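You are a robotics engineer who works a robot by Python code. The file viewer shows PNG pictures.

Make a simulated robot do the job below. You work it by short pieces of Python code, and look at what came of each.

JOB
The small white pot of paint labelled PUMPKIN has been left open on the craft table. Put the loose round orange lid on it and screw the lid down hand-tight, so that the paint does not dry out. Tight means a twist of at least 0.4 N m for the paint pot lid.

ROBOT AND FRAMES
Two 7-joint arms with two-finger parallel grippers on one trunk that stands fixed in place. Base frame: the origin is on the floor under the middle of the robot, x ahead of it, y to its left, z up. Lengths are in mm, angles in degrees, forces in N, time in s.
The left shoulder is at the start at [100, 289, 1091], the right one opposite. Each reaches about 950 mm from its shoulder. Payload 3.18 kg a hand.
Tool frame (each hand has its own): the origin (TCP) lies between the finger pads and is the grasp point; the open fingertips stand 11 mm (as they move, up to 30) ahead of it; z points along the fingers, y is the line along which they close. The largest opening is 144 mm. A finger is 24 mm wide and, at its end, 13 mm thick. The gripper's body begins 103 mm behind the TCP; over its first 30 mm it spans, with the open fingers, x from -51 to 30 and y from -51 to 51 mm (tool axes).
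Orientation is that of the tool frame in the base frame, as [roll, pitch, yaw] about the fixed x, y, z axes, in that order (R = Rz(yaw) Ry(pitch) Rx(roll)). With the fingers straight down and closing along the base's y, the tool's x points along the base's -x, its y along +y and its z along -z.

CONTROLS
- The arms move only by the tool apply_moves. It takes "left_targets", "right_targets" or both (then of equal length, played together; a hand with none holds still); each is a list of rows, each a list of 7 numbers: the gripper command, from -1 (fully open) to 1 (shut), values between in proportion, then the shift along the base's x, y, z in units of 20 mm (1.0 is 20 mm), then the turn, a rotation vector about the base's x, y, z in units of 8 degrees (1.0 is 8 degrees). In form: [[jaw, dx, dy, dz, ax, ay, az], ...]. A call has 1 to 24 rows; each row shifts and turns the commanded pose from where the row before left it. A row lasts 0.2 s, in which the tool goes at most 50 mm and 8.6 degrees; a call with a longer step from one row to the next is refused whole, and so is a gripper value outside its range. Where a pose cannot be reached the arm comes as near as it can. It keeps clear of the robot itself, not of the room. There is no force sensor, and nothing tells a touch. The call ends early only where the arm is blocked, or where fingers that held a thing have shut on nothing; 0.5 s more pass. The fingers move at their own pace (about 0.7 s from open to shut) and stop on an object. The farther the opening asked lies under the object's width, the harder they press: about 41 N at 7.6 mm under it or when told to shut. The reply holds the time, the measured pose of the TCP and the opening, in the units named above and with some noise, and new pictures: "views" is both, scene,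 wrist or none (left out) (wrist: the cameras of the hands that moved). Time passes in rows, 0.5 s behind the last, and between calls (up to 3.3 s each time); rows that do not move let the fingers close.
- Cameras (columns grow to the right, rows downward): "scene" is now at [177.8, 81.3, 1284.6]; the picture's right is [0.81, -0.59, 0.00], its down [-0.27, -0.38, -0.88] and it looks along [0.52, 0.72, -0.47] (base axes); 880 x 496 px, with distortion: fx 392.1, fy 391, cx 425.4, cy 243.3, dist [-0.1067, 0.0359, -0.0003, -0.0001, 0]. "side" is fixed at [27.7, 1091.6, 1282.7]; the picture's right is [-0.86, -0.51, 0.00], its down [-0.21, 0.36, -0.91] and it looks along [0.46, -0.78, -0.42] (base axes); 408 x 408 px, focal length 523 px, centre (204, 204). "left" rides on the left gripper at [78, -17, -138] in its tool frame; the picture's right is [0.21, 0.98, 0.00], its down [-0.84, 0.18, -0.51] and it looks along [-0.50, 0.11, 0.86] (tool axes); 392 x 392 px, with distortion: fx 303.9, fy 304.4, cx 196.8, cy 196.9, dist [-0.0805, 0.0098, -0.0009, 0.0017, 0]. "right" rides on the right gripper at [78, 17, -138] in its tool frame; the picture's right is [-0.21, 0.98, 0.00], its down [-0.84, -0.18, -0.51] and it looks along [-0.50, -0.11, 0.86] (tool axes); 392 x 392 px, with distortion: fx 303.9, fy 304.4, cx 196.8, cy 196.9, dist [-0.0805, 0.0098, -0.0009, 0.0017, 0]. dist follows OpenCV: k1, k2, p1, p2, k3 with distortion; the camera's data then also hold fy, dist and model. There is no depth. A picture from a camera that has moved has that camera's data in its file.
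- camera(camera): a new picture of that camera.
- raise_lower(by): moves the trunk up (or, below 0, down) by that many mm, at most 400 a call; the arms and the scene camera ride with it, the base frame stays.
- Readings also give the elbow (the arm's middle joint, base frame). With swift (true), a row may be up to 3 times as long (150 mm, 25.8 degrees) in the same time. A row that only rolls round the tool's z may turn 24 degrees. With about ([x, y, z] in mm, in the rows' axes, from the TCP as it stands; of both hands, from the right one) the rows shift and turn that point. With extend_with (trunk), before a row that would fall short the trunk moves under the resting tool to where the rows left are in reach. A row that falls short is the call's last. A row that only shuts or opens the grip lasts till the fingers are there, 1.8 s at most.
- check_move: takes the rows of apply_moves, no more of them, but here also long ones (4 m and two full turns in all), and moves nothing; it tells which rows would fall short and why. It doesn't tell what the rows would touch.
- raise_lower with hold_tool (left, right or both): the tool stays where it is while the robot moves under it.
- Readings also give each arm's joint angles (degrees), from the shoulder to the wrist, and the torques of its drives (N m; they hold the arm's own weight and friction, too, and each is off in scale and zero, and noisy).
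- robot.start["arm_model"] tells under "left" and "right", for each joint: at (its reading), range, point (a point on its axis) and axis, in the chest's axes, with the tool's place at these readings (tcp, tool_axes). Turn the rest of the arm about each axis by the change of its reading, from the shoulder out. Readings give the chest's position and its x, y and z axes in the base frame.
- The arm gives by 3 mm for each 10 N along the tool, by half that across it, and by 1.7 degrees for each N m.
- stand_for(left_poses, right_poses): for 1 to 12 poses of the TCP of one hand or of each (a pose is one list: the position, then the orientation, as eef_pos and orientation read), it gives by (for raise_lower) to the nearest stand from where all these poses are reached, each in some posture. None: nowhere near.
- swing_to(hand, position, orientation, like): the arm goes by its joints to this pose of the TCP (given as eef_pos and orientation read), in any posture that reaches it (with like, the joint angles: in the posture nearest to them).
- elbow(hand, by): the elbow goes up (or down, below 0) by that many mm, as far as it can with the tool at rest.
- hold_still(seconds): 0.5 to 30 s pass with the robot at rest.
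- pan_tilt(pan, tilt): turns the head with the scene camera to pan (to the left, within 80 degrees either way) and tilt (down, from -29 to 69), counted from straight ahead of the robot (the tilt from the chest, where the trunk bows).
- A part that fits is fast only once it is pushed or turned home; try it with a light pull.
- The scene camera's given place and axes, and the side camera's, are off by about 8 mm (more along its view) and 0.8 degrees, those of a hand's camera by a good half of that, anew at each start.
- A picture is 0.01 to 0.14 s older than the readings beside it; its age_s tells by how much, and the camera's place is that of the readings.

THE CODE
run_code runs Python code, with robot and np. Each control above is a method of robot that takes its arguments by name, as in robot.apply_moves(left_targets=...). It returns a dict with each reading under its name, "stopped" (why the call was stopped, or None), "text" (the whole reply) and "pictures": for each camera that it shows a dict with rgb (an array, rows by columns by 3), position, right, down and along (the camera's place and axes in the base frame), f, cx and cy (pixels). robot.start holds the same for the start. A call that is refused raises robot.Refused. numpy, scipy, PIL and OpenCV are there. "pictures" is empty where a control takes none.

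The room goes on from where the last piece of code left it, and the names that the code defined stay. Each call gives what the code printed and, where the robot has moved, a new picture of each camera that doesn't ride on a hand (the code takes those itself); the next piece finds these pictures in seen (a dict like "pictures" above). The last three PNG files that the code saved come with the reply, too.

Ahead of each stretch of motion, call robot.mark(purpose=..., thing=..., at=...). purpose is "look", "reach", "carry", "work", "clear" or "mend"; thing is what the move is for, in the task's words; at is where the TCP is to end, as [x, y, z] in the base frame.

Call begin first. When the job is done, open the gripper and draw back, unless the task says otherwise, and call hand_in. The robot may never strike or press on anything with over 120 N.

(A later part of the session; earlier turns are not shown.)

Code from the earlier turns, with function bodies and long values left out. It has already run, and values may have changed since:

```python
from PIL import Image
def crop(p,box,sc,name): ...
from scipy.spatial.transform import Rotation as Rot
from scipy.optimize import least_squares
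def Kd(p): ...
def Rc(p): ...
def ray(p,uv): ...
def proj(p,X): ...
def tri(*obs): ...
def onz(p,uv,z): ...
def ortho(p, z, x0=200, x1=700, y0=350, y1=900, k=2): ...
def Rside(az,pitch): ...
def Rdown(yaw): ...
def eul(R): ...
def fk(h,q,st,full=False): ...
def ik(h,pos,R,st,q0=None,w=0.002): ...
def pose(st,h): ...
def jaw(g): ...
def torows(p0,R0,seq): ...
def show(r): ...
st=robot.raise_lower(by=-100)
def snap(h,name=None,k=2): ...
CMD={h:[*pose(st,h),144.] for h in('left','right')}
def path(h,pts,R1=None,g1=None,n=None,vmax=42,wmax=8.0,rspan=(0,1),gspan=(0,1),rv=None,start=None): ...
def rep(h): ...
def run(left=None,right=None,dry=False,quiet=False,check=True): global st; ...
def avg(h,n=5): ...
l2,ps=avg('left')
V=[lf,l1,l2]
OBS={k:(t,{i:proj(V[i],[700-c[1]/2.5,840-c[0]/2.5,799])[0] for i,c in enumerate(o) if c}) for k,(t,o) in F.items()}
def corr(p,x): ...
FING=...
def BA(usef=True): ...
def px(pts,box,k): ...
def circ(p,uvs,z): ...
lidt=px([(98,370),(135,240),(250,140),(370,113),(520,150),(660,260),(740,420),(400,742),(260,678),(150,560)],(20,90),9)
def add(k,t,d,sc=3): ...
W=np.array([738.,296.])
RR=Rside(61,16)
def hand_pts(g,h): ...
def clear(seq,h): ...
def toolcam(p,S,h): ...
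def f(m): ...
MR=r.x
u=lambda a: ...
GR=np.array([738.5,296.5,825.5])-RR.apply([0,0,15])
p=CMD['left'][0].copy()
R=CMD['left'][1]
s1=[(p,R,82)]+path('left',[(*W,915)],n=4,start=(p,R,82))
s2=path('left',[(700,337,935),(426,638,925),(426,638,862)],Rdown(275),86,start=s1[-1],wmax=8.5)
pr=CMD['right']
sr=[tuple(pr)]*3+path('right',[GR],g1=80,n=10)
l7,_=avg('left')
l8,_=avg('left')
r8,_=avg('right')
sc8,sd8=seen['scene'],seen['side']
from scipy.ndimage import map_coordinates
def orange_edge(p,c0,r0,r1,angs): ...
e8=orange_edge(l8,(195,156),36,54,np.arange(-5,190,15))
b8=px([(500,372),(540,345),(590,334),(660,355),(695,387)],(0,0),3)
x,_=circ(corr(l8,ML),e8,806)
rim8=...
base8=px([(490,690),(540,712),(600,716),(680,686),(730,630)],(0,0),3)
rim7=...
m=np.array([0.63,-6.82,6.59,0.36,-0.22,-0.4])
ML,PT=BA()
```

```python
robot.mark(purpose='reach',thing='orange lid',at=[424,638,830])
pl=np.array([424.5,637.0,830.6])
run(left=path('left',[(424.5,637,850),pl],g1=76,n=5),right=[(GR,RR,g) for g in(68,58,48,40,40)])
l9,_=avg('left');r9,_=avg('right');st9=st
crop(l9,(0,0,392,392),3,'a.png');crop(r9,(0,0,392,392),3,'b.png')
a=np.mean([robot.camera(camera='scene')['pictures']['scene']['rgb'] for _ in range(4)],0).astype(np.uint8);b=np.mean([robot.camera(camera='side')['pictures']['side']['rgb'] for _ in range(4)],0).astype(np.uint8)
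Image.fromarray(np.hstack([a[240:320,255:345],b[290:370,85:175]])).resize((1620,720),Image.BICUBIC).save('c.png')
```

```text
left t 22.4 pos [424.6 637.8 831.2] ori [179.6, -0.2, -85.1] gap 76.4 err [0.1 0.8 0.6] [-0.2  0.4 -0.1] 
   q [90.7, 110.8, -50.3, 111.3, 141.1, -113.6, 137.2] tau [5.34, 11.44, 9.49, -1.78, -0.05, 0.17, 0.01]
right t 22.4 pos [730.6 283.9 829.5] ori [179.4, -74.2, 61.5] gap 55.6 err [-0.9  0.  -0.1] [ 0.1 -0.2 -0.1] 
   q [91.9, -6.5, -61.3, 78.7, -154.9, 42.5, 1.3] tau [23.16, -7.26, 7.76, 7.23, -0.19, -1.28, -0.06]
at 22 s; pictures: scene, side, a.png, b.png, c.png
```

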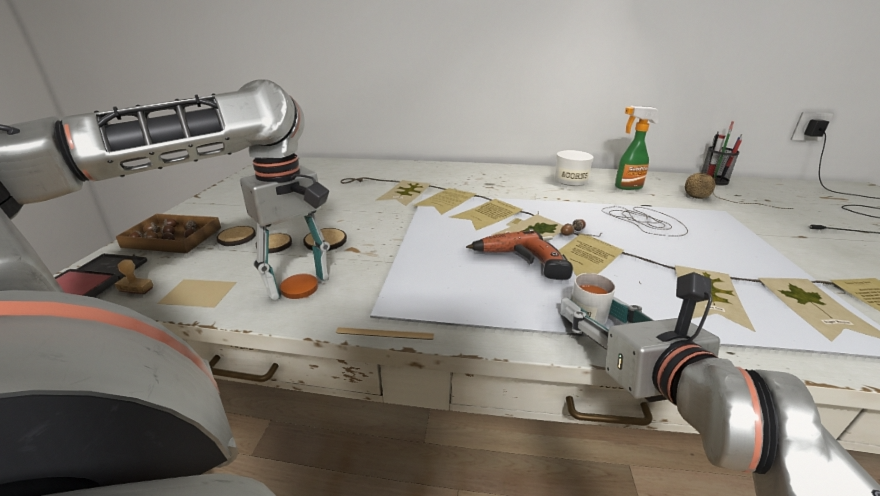

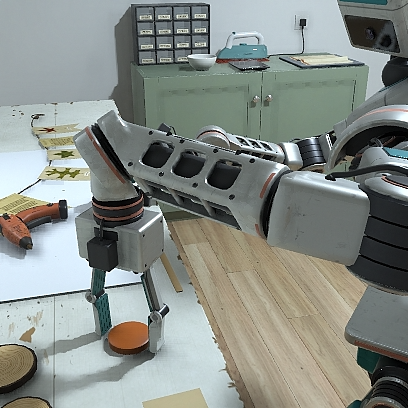

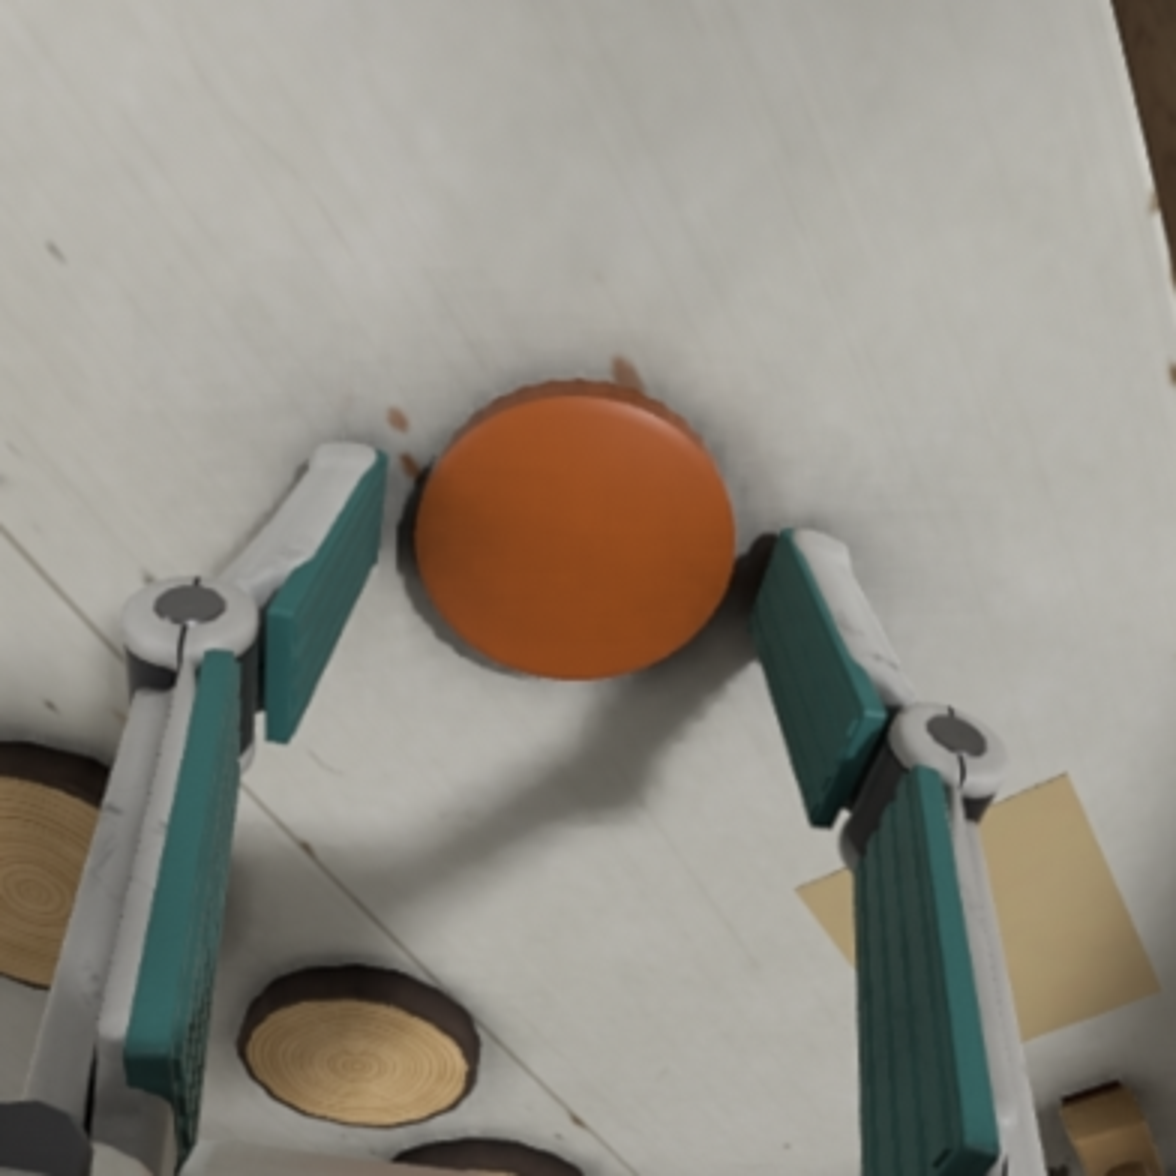

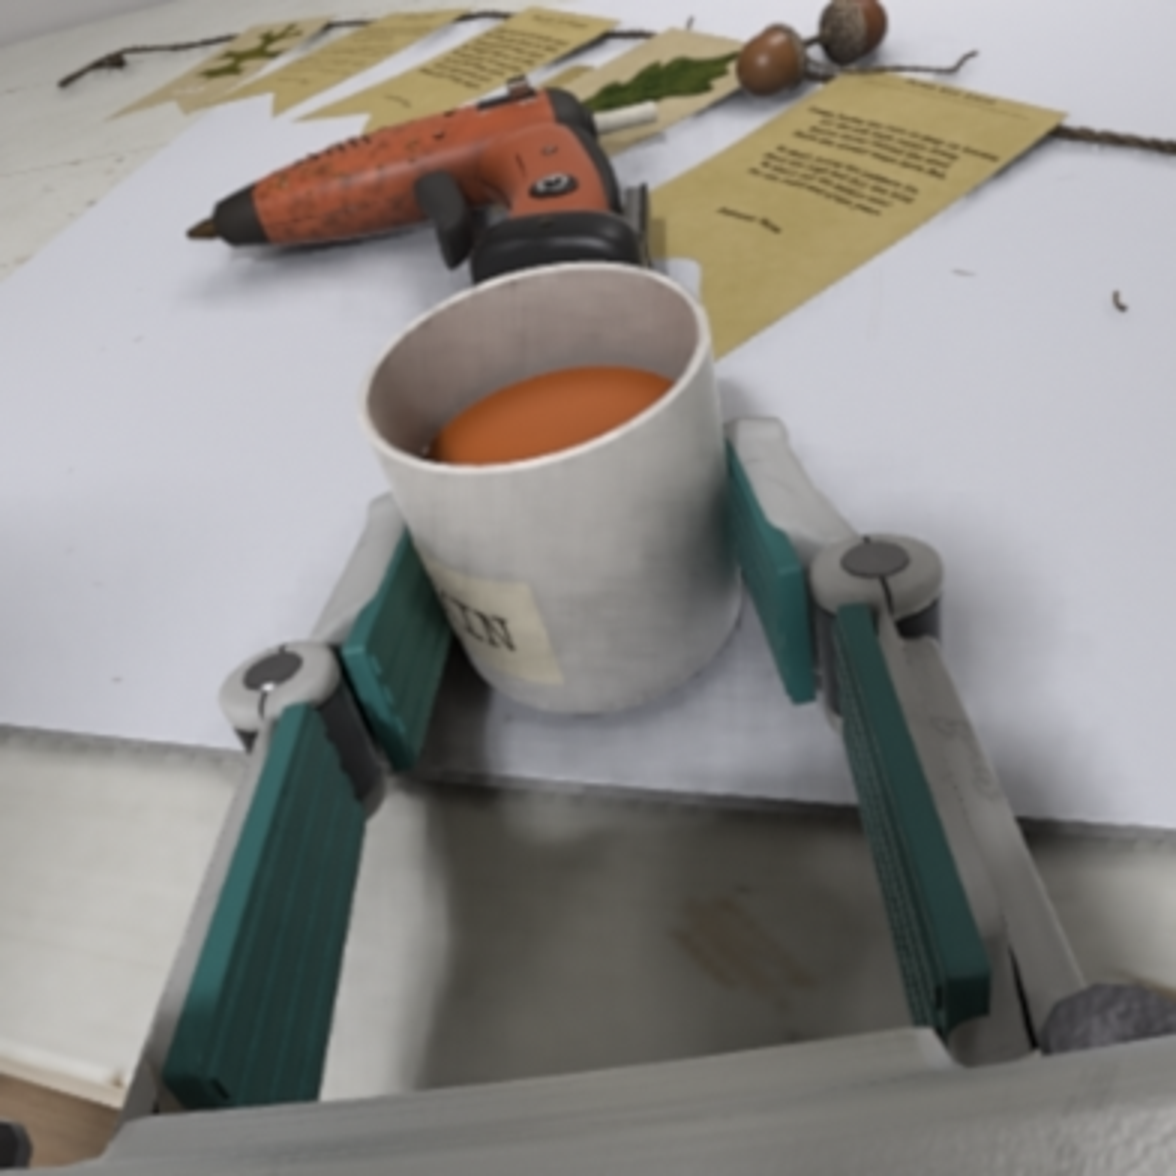

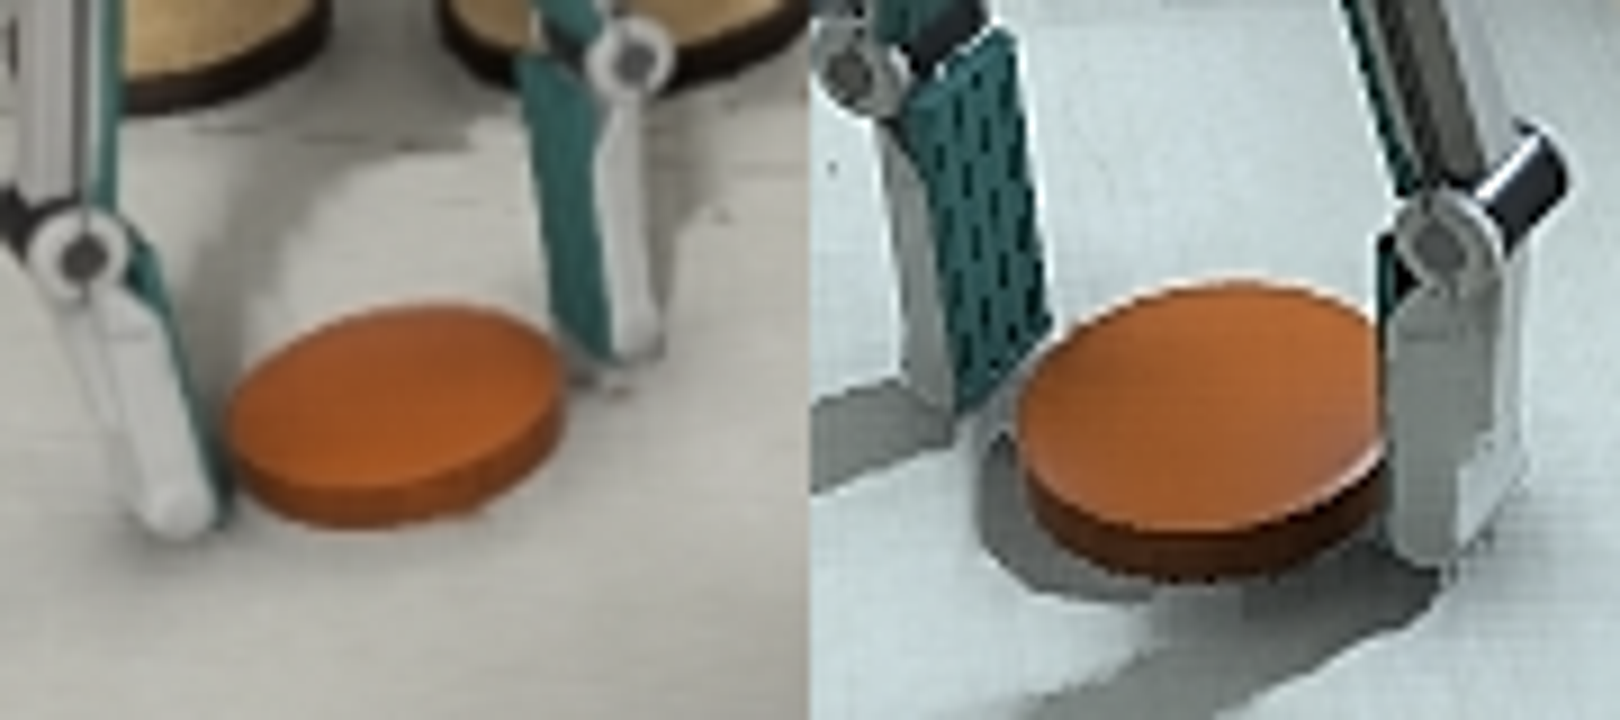

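```python
pl=np.array([424.3,636.8,829.6]);R=CMD['left'][1]
robot.mark(purpose='reach',thing='orange lid',at=[424,637,830])
run(left=[(pl,R,66),(pl,R,57),(pl,R,50),(pl,R,50)])
l10,_=avg('left');st10=st;crop(l10,(0,0,392,392),3,'a.png')
e10=orange_edge(l10,(192,178),40,62,np.r_[np.arange(20,170,15),-15,205])
x,e=circ(corr(l10,ML),e10,808.3);t,Rm=pose(st,'left');print(x,e,Rm.inv().apply([x[0]-t[0],x[1]-t[1],808.3-t[2]]))
```

```text
left t 23.5 pos [423.  638.1 831.2] ori [179.6, -0.2, -85.1] gap 61.3 err [-1.3  1.3  1.6] [-0.2  0.4 -0.1] 
   q [90.8, 110.9, -50.6, 111.6, 140.9, -113.3, 137.1] tau [3.47, 12.64, 9.48, -2.81, 0.09, 0.14, -0.06]
[425.65 637.97  29.42] 2.83 [ 0.27594165 -2.78902532 22.88218945]
at 24 s; pictures: scene, side, a.png
```

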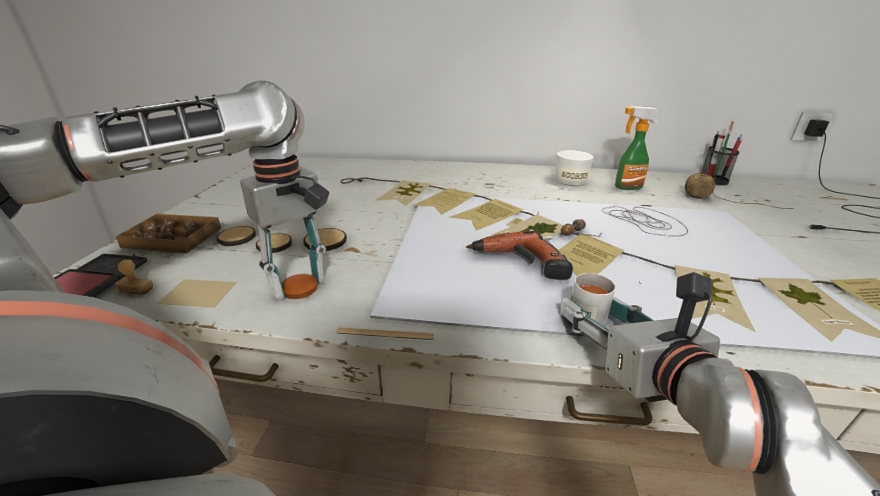

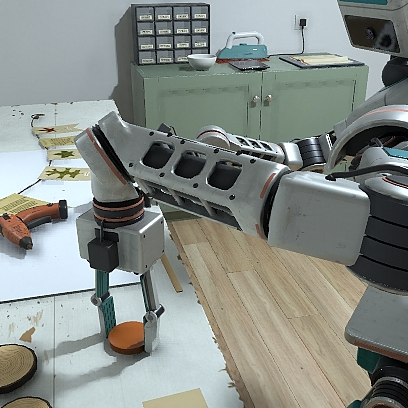

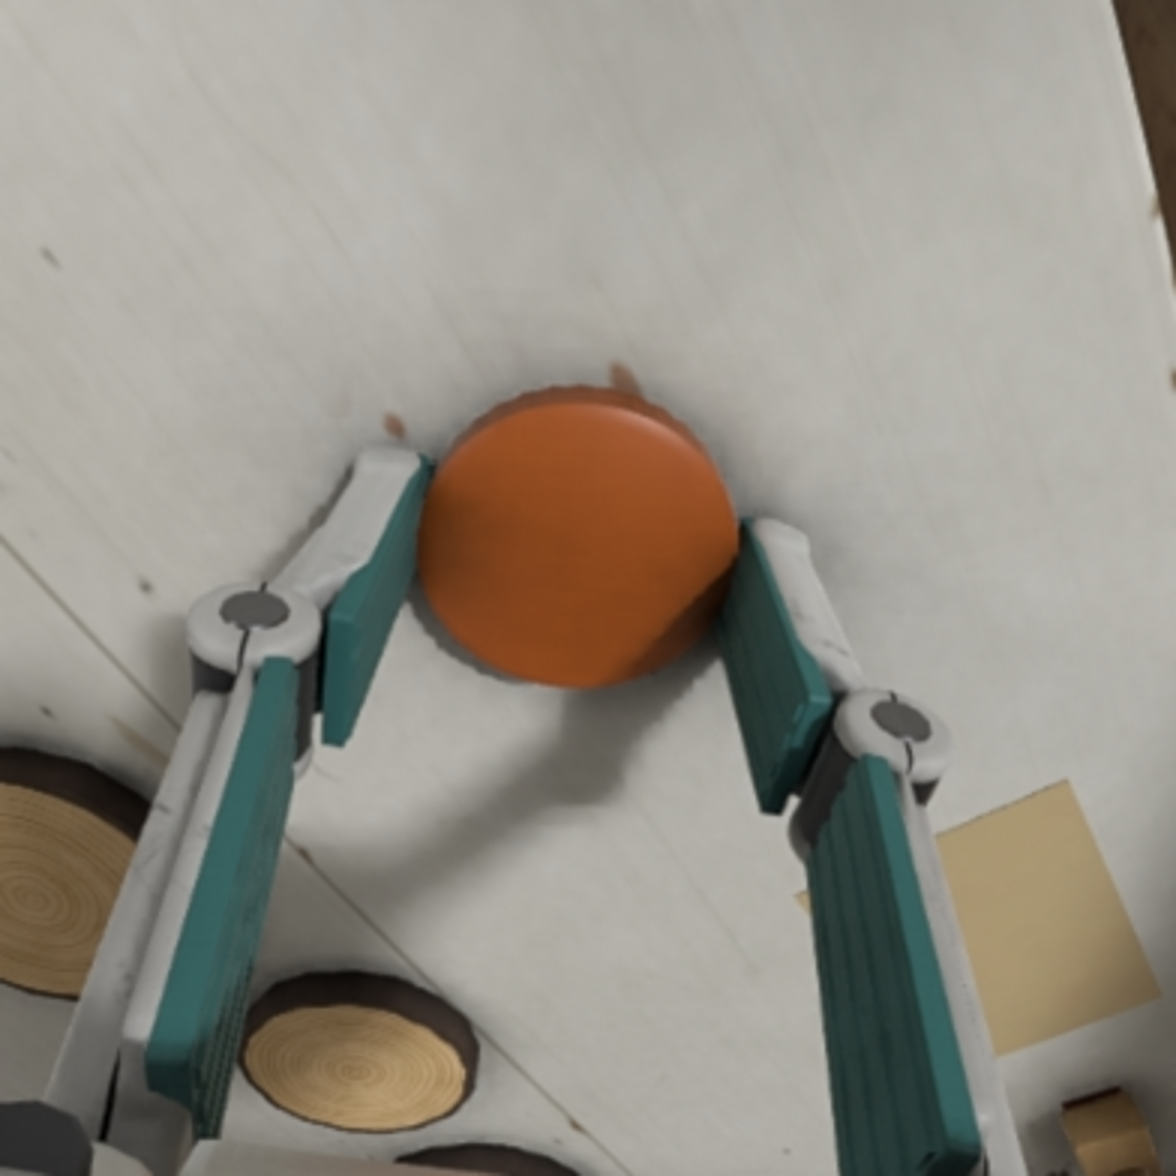

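```python
robot.mark(purpose='carry',thing='orange lid',at=[738,297,893])
sq=path('left',[(424.3,636.8,930),(738,296.5,945),(738,296.5,911)],Rdown(272))
print(len(sq),[(int(np.linalg.norm(p[:2]-W)),int(p[2])) for p,_,_ in sq])
run(left=sq)
print([l for l in st['text'].split('\n') if 'allow' in l])
l11,_=avg('left');r11,_=avg('right');st11=st
crop(l11,(110,100,280,260),6,'a.png');crop(r11,(90,10,270,190),6,'b.png')
```

```text
17 [(463, 834), (460, 848), (451, 870), (427, 894), (391, 912), (352, 923), (312, 931), (272, 935), (231, 937), (190, 938), (149, 938), (109, 938), (68, 935), (35, 931), (12, 924), (1, 915), (0, 911)]
left t 27.8 pos [738.3 296.3 910.9] ori [179.8, 0.0, -88.0] gap 61.3 err [ 0.3 -0.2 -0.1] [-0.   0.2 -0. ] 
   q [-25.3, 146.8, 66.4, 72.9, 152.6, -112.7, 163.9] tau [26.12, 2.82, 8.61, -3.99, -0.05, 0.17, 0.02]
["left joints allow a turn about the tool's z of: [360.0, -10.0]"]
at 28 s; pictures: scene, side, a.png, b.png
```

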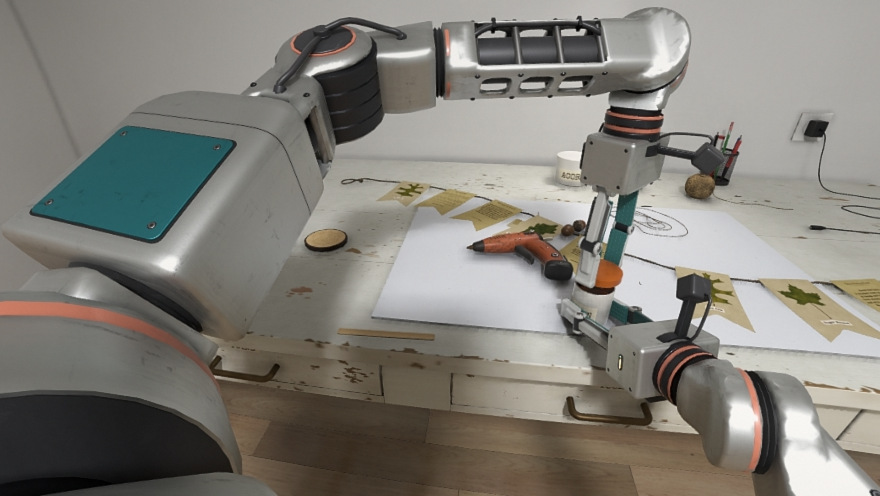

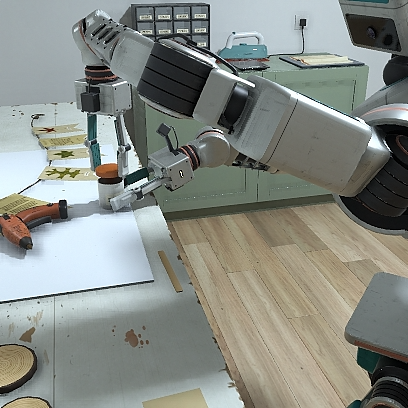

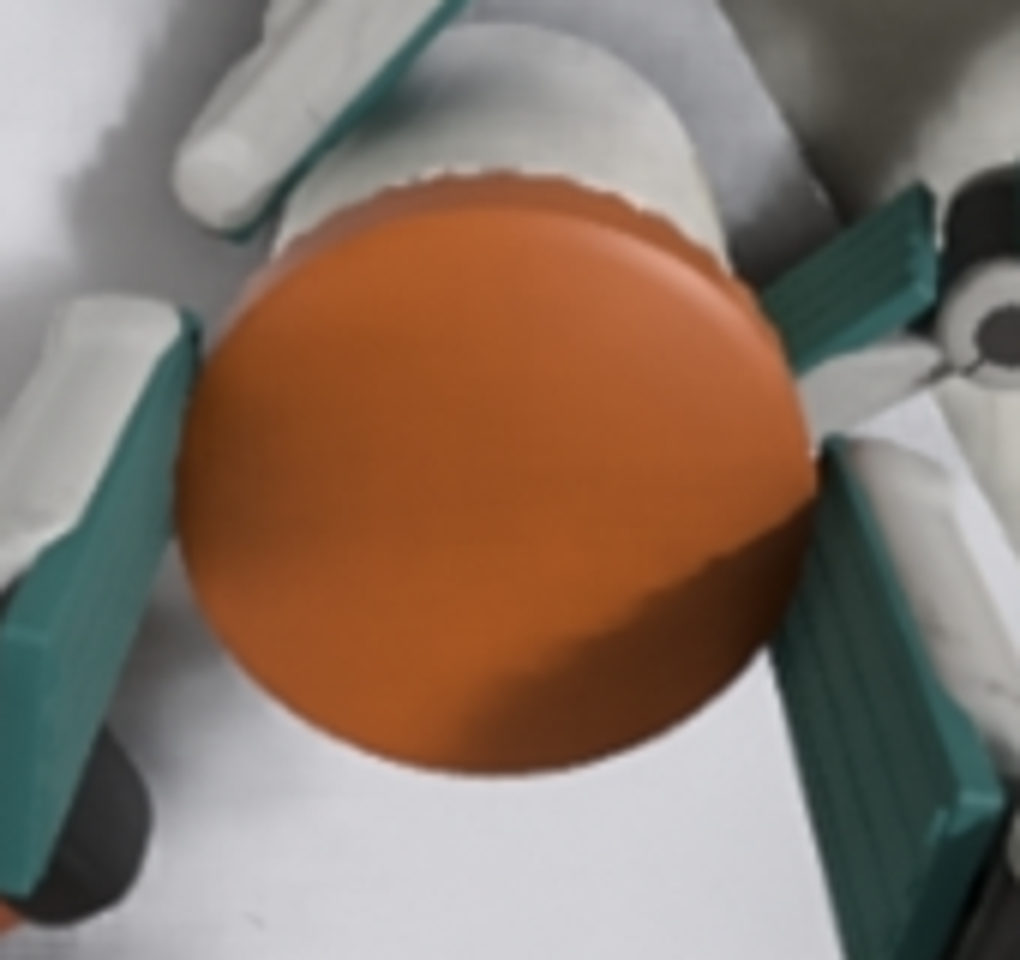

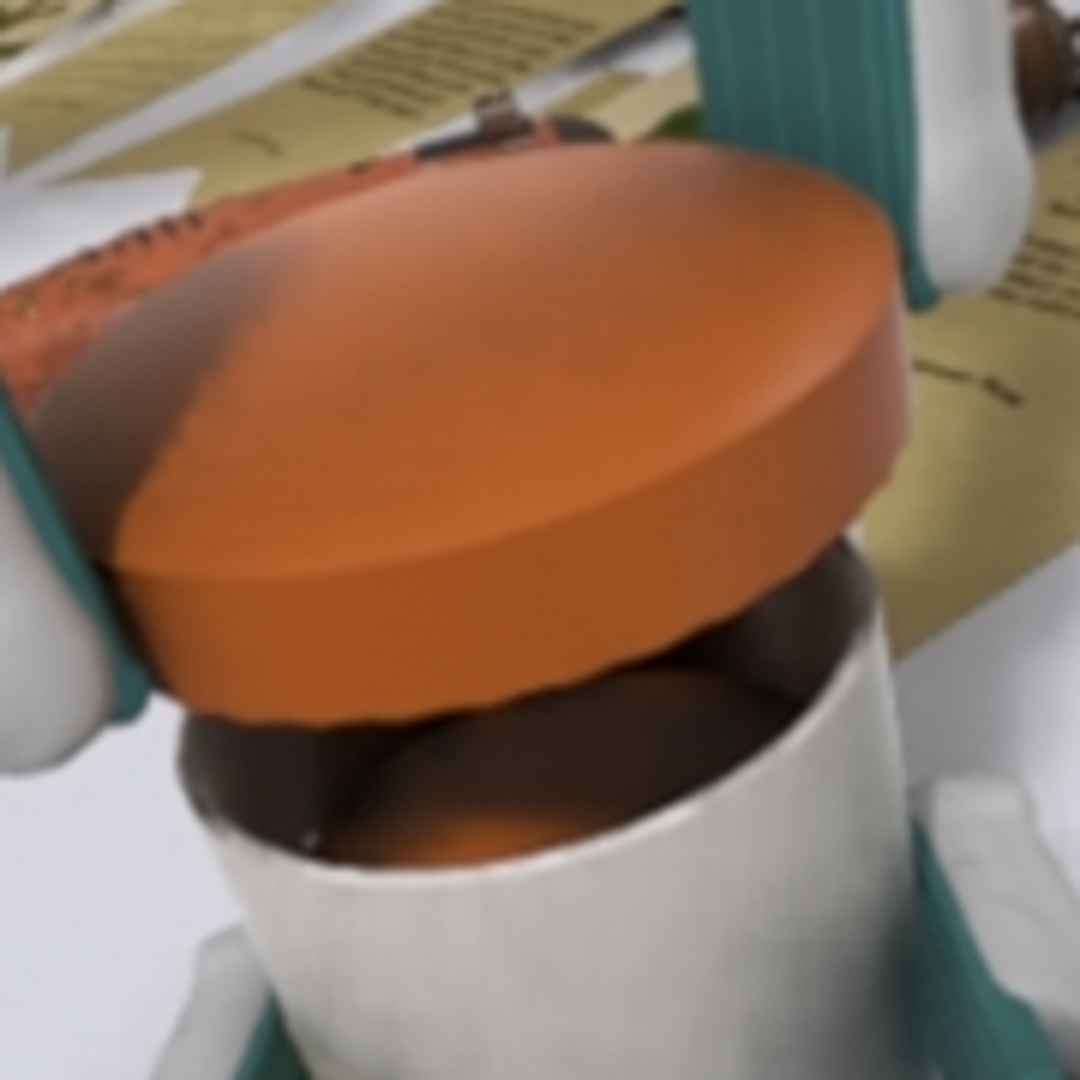

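```python
cr=corr(r11,MR);cl=corr(l11,ML)
lt=px([(40,405),(100,335),(230,250),(400,180),(560,147),(690,141),(810,165),(880,212),(893,260),(850,345),(740,437),(560,520),(400,562),(250,577),(125,568)],(90,10),6)
lb=px([(185,708),(260,724),(400,725),(520,703),(650,660),(760,600),(850,525),(905,450)],(90,10),6)
rim9=px([(365,405),(386,350),(451,299),(521,274),(601,265),(671,284),(706,332),(682,387),(621,432),(541,461),(461,468),(393,452)],(0,0),3)
rim11=px([(178,760),(215,825),(300,865),(410,878),(560,855),(700,800),(810,720),(878,615)],(90,10),6)
for z in(886,887,888,889,890): print('lid top R',z,circ(cr,lt,z))
for z in(876,877,878,879): print('lid bot R',z,circ(cr,lb,z))
for z in(862,863,864,865): print('rim R',z,circ(cr,rim9,z),circ(cr,rim11,z))
ll=px([(177,490),(205,365),(320,250),(490,206),(660,250),(785,370),(817,490),(765,645),(640,745),(500,775),(350,742),(225,645)],(110,100),6)
for z in(887,888,889,890): print('lid top L',z,circ(cl,ll,z))
pb=px([(455,28),(510,22),(580,40),(640,80),(685,135)],(110,100),6)
P=np.array([onz(cl,a,804)[:2] for a in pb])
# silhouette tangents of the pot's wall
sil=px([(727,262),(283,225)],(110,100),6)
def f(c):
    r=list(np.linalg.norm(P-c,axis=1)-27.7)
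    for a in sil:
        o,v=ray(cl,a);d=v[:2]/np.linalg.norm(v[:2]);w=c-o[:2];r.append(abs(d[0]*w[1]-d[1]*w[0])-27.7)
    return r
r=least_squares(f,[738,297]);print('pot L',r.x.round(1),np.round(r.fun,1))
def circ3(p,uvs,r0,c0):
    def f(x):
        n=np.array([x[3],x[4],1.]);n/=np.linalg.norm(n);o=[]
        for a in uvs:
            q,v=ray(p,a);X=q+v*((x[:3]-q)@n)/(v@n);o.append(np.linalg.norm(X-x[:3])-r0)
        return o
    r=least_squares(f,[*c0,0,0]);return r.x[:3].round(1),np.degrees(r.x[3:]).round(1)
print('lid 3d',circ3(cr,lt,30.7,[738,297,888]),'rim 3d',circ3(cr,rim9,27,[738,297,864]))
print(toolcam(l11,st11,'left')['position'])
```

```text
lid top R 886 (array([743.65, 306.99,  33.73]), np.float64(1.29))
lid top R 887 (array([742.69, 304.55,  33.08]), np.float64(1.27))
lid top R 888 (array([741.73, 302.11,  32.42]), np.float64(1.24))
lid top R 889 (array([740.77, 299.67,  31.77]), np.float64(1.22))
lid top R 890 (array([739.81, 297.23,  31.12]), np.float64(1.19))
lid bot R 876 (array([742.01, 302.05,  31.2 ]), np.float64(0.34))
lid bot R 877 (array([741.24, 300.08,  30.7 ]), np.float64(0.34))
lid bot R 878 (array([740.46, 298.12,  30.19]), np.float64(0.33))
lid bot R 879 (array([739.68, 296.15,  29.68]), np.float64(0.33))
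rim R 862 (array([740.41, 301.54,  27.99]), np.float64(0.62)) (array([740.83, 302.57,  28.8 ]), np.float64(0.23))
rim R 863 (array([739.79, 299.95,  27.62]), np.float64(0.61)) (array([740.21, 300.96,  28.42]), np.float64(0.22))
rim R 864 (array([739.18, 298.35,  27.25]), np.float64(0.6)) (array([739.59, 299.36,  28.04]), np.float64(0.22))
rim R 865 (array([738.57, 296.76,  26.88]), np.float64(0.59)) (array([738.97, 297.75,  27.65]), np.float64(0.22))
lid top L 887 (array([738.05, 296.02,  30.83]), np.float64(0.31))
lid top L 888 (array([738.17, 295.49,  30.63]), np.float64(0.3))
lid top L 889 (array([738.29, 294.95,  30.43]), np.float64(0.3))
lid top L 890 (array([738.41, 294.42,  30.23]), np.float64(0.3))
pot L [737.8 297.1] [-0.   0.2 -0.1 -0.3  0.1  0.4  0.2]
lid 3d (array([740.7, 299. , 889.1]), array([-0.5, -1.2])) rim 3d (array([739.2, 298.1, 864.1]), array([ 0.4, -0.7]))
[  79.80437409  -15.43996889 -138.8547415 ]
at 28 s; pictures: none, as the robot has not moved
```

```python
CR=corr(r11,MR);PC=np.array([739.2,298.2])
def lidz(p):
    a=p['rgb'].astype(float);o=(a[...,0]-a[...,2])/(a.sum(2)+30);zs=np.arange(848,884,0.05);out=[]
    for t in np.radians(np.arange(205,296,10)):
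        uv=proj(CR,np.c_[np.full(len(zs),PC[0]+30.5*np.cos(t)),np.full(len(zs),PC[1]+30.5*np.sin(t)),zs])
        v=map_coordinates(o,[uv[:,1],uv[:,0]],order=1);i=np.where(v>0.17)[0];out.append(zs[i[0]] if len(i) else np.nan)
    return np.round(out,1)
print(lidz(r11))
XY=np.array([737.4,297.9]);R=CMD['left'][1]
robot.mark(purpose='carry',thing='orange lid',at=[737,298,891])
run(left=[(np.array([*XY,z]),R,50) for z in(907,901,896.5,893,891)])
rep('right')
r12,_=avg('right');l12,_=avg('left');print(lidz(r12))
crop(l12,(110,100,280,260),6,'a.png');crop(r12,(90,40,270,250),5,'b.png')
```

```text
[879.6 878.4 868.1 867.4 867.6 867.9 874.2 876.9 877.4 878.3]
left t 29.3 pos [738.9 297.2 890.9] ori [179.9, -0.2, -87.8] gap 61.3 err [ 1.5 -0.7 -0.1] [-0.2  0.1  0.2] 
   q [-26.6, 145.7, 65.8, 74.8, 150.1, -109.6, 162.8] tau [24.52, 2.86, 7.82, -3.9, -0.09, 0.03, -0.06]
right t 29.3 pos [730.9 284.2 829.4] ori [179.8, -74.2, 61.4] gap 55.6 err [-0.6  0.3 -0.2] [ 0.1 -0.1  0.2] 
   q [91.5, -6.5, -61.4, 78.1, -154.4, 42.1, 1.1] tau [22.3, -6.71, 7.89, 6.87, -0.29, -1.3, -0.06]
[860.1 860.1 860.1 860.1 860.  860.  860.1 860.2 860.4 861.1]
at 29 s; pictures: scene, side, a.png, b.png
```

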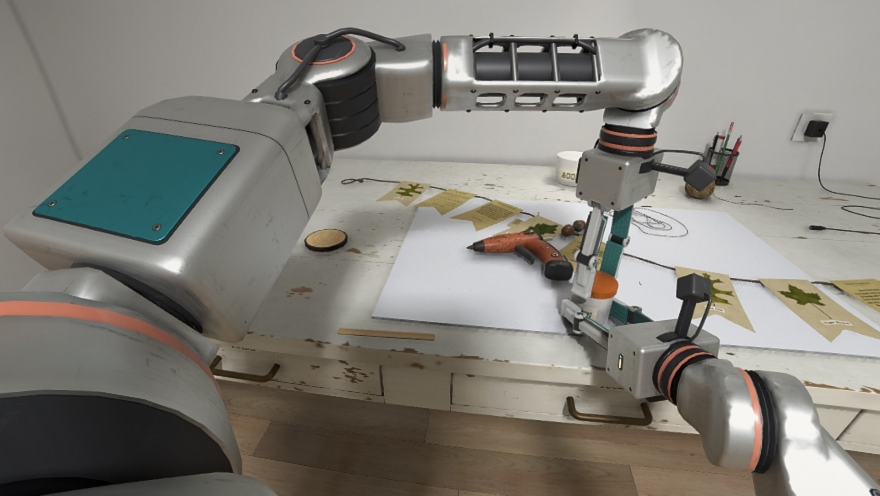

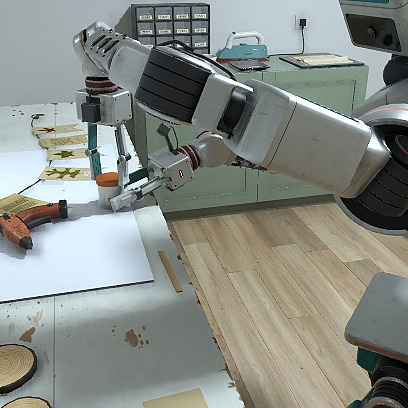

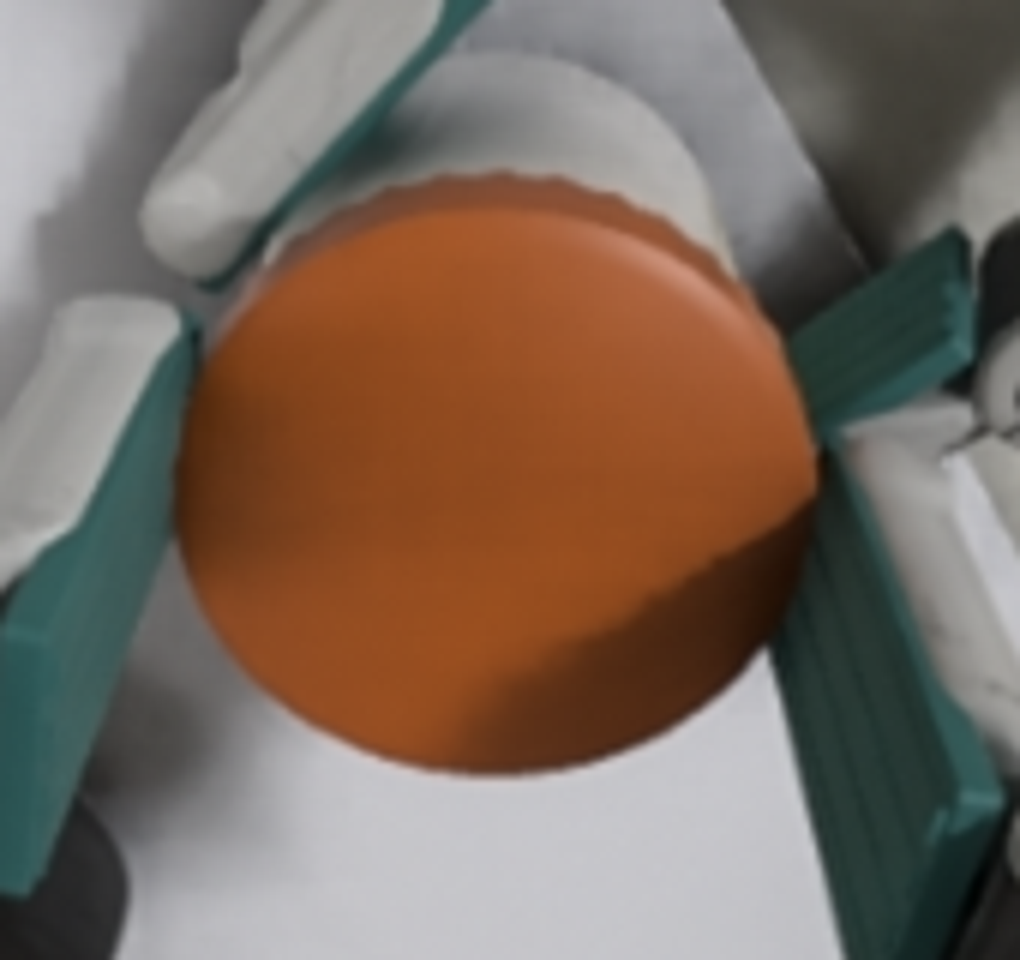

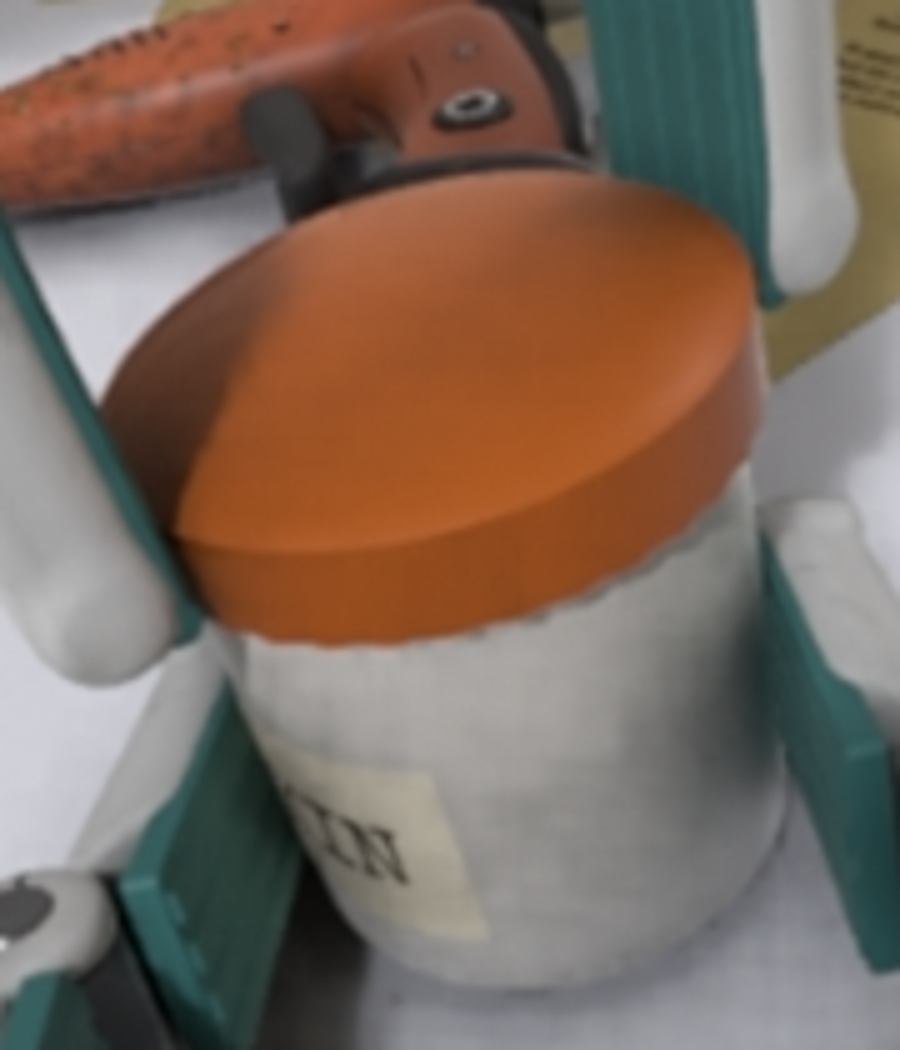

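```python
XY=np.array([737.4,297.6]);TURN=0
def screw(deg,z1,g=56.5,step=18,pre=None):
    global TURN
    p0,R0,_=CMD['left'];sq=[]
    for z in (pre or []): sq.append((np.array([*XY,z]),R0,g));p0=sq[-1][0]
    n=int(np.ceil(abs(deg)/step))
    for i in range(1,n+1):
        f=i/n;sq.append((p0+(np.array([*XY,z1])-p0)*f,R0*Rot.from_euler('z',deg*f,degrees=True),g))
    run(left=sq);TURN+=deg;rep('right')
    r,_=avg('right',3);print('turn',TURN,'lid z',lidz(r));return r
robot.mark(purpose='work',thing='orange lid',at=[737,298,887])
r13=screw(90,888.5,pre=[888.5],step=15)
l13,_=avg('left',3)
crop(l13,(110,100,280,260),6,'a.png');crop(r13,(90,40,270,250),5,'b.png')
```

```text
left t 31.6 pos [737.7 296.8 889.8] ori [179.8, 0.0, -177.9] gap 61.3 err [ 0.3 -0.8  1.3] [0.2 0.  0.1] 
   q [-38.4, 143.3, 87.9, 75.2, 145.5, -126.0, 85.9] tau [23.19, 1.35, 7.62, -0.96, 0.2, -0.18, -0.07]
right t 31.6 pos [730.5 284.3 829.4] ori [179.8, -74.1, 61.0] gap 55.6 err [-1.   0.4 -0.2] [ 0.1 -0.1 -0.2] 
   q [92.0, -6.6, -61.2, 78.7, -155.5, 43.0, 1.6] tau [23.54, -6.56, 8.0, 7.22, -0.44, -1.15, 0.06]
turn 90 lid z [859.1 859.1 859.1 859.1 859.1   nan   nan   nan   nan   nan]
at 32 s; pictures: scene, side, a.png, b.png
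```

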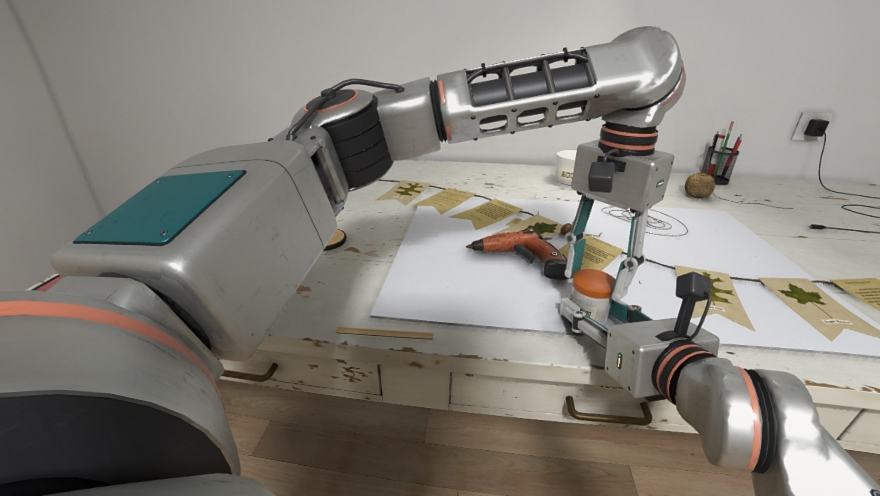

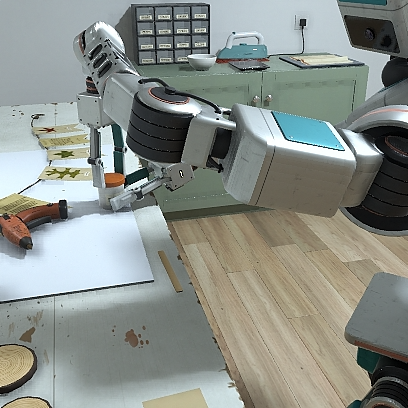

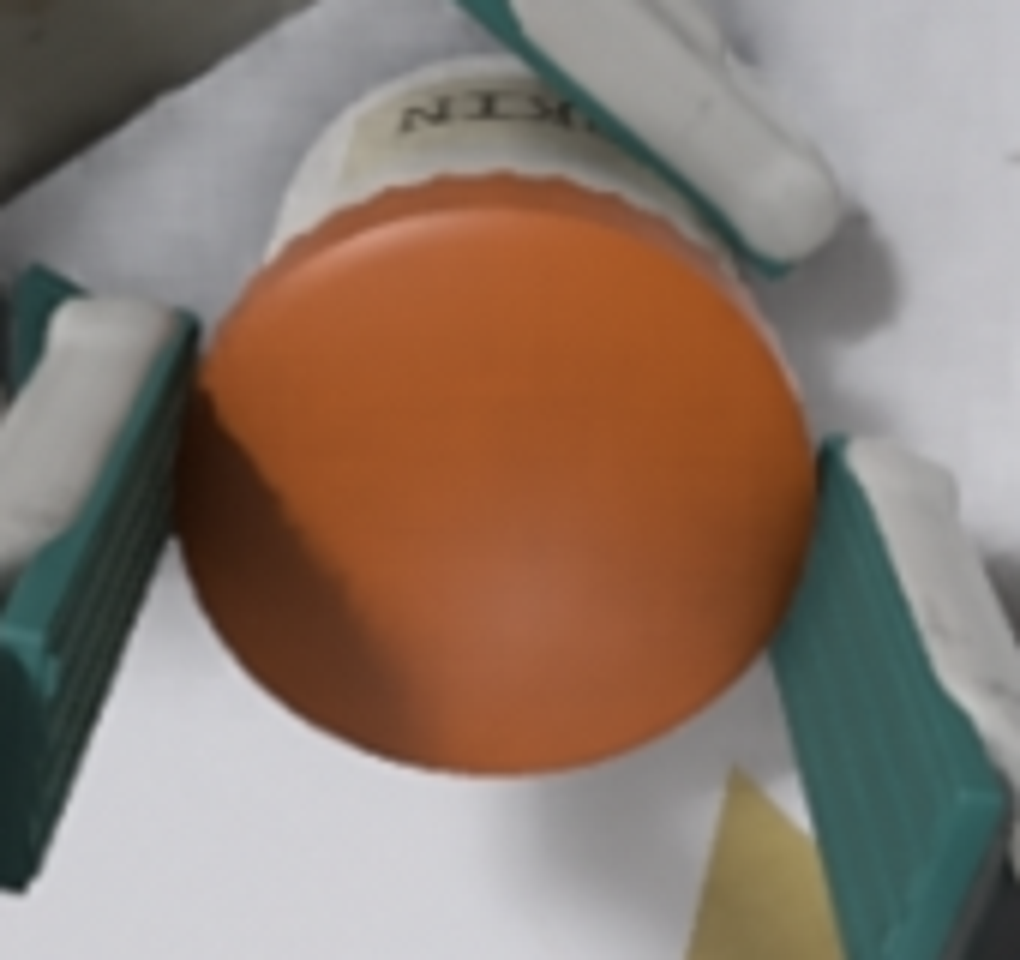

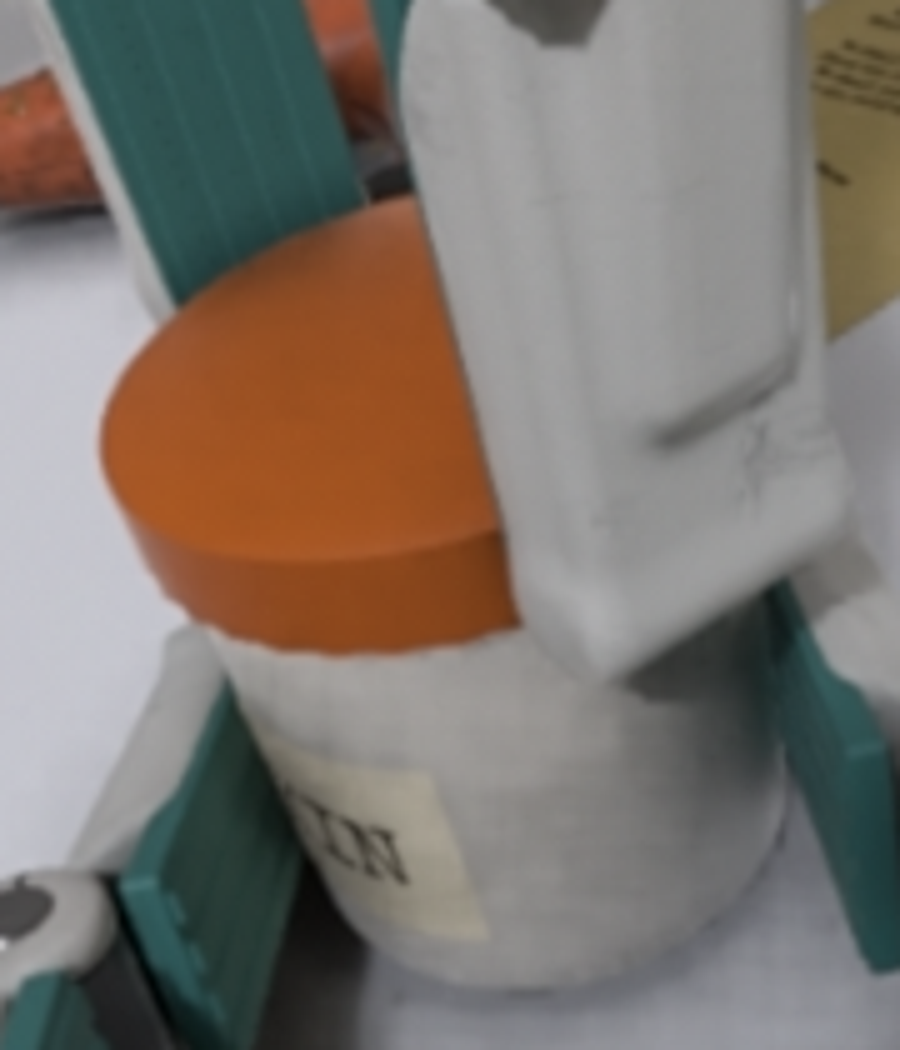

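```python
r14=screw(130,887.6)
l14,_=avg('left',3)
crop(l14,(110,100,280,260),6,'a.png');crop(r14,(90,40,270,250),5,'b.png');print(st['left_elbow'])
```

```text
left t 33.9 pos [735.7 296.4 889. ] ori [179.6, -0.1, 52.1] gap 61.3 err [-1.7 -1.2  1.4] [-0.2 -0.4  0.1] 
   q [-43.8, 143.0, 97.0, 76.0, 144.6, -133.0, -38.6] tau [24.51, 0.03, 8.96, -0.27, -0.22, -0.22, -0.09]
right t 33.9 pos [731.1 284.2 828. ] ori [-179.5, -74.1, 60.3] gap 55.6 err [-0.4  0.3 -1.6] [ 0.2  0.1 -0.2] 
   q [92.0, -6.6, -61.1, 78.8, -155.4, 43.0, 1.7] tau [24.29, -5.78, 8.39, 7.14, -0.4, -1.63, -0.15]
turn 220 lid z [857.8 857.8 857.7 857.7 857.6 857.7 857.6 857.7 857.9 858.7]
[469.6, 484.6, 1045.3]
at 34 s; pictures: scene, side, a.png, b.png
```

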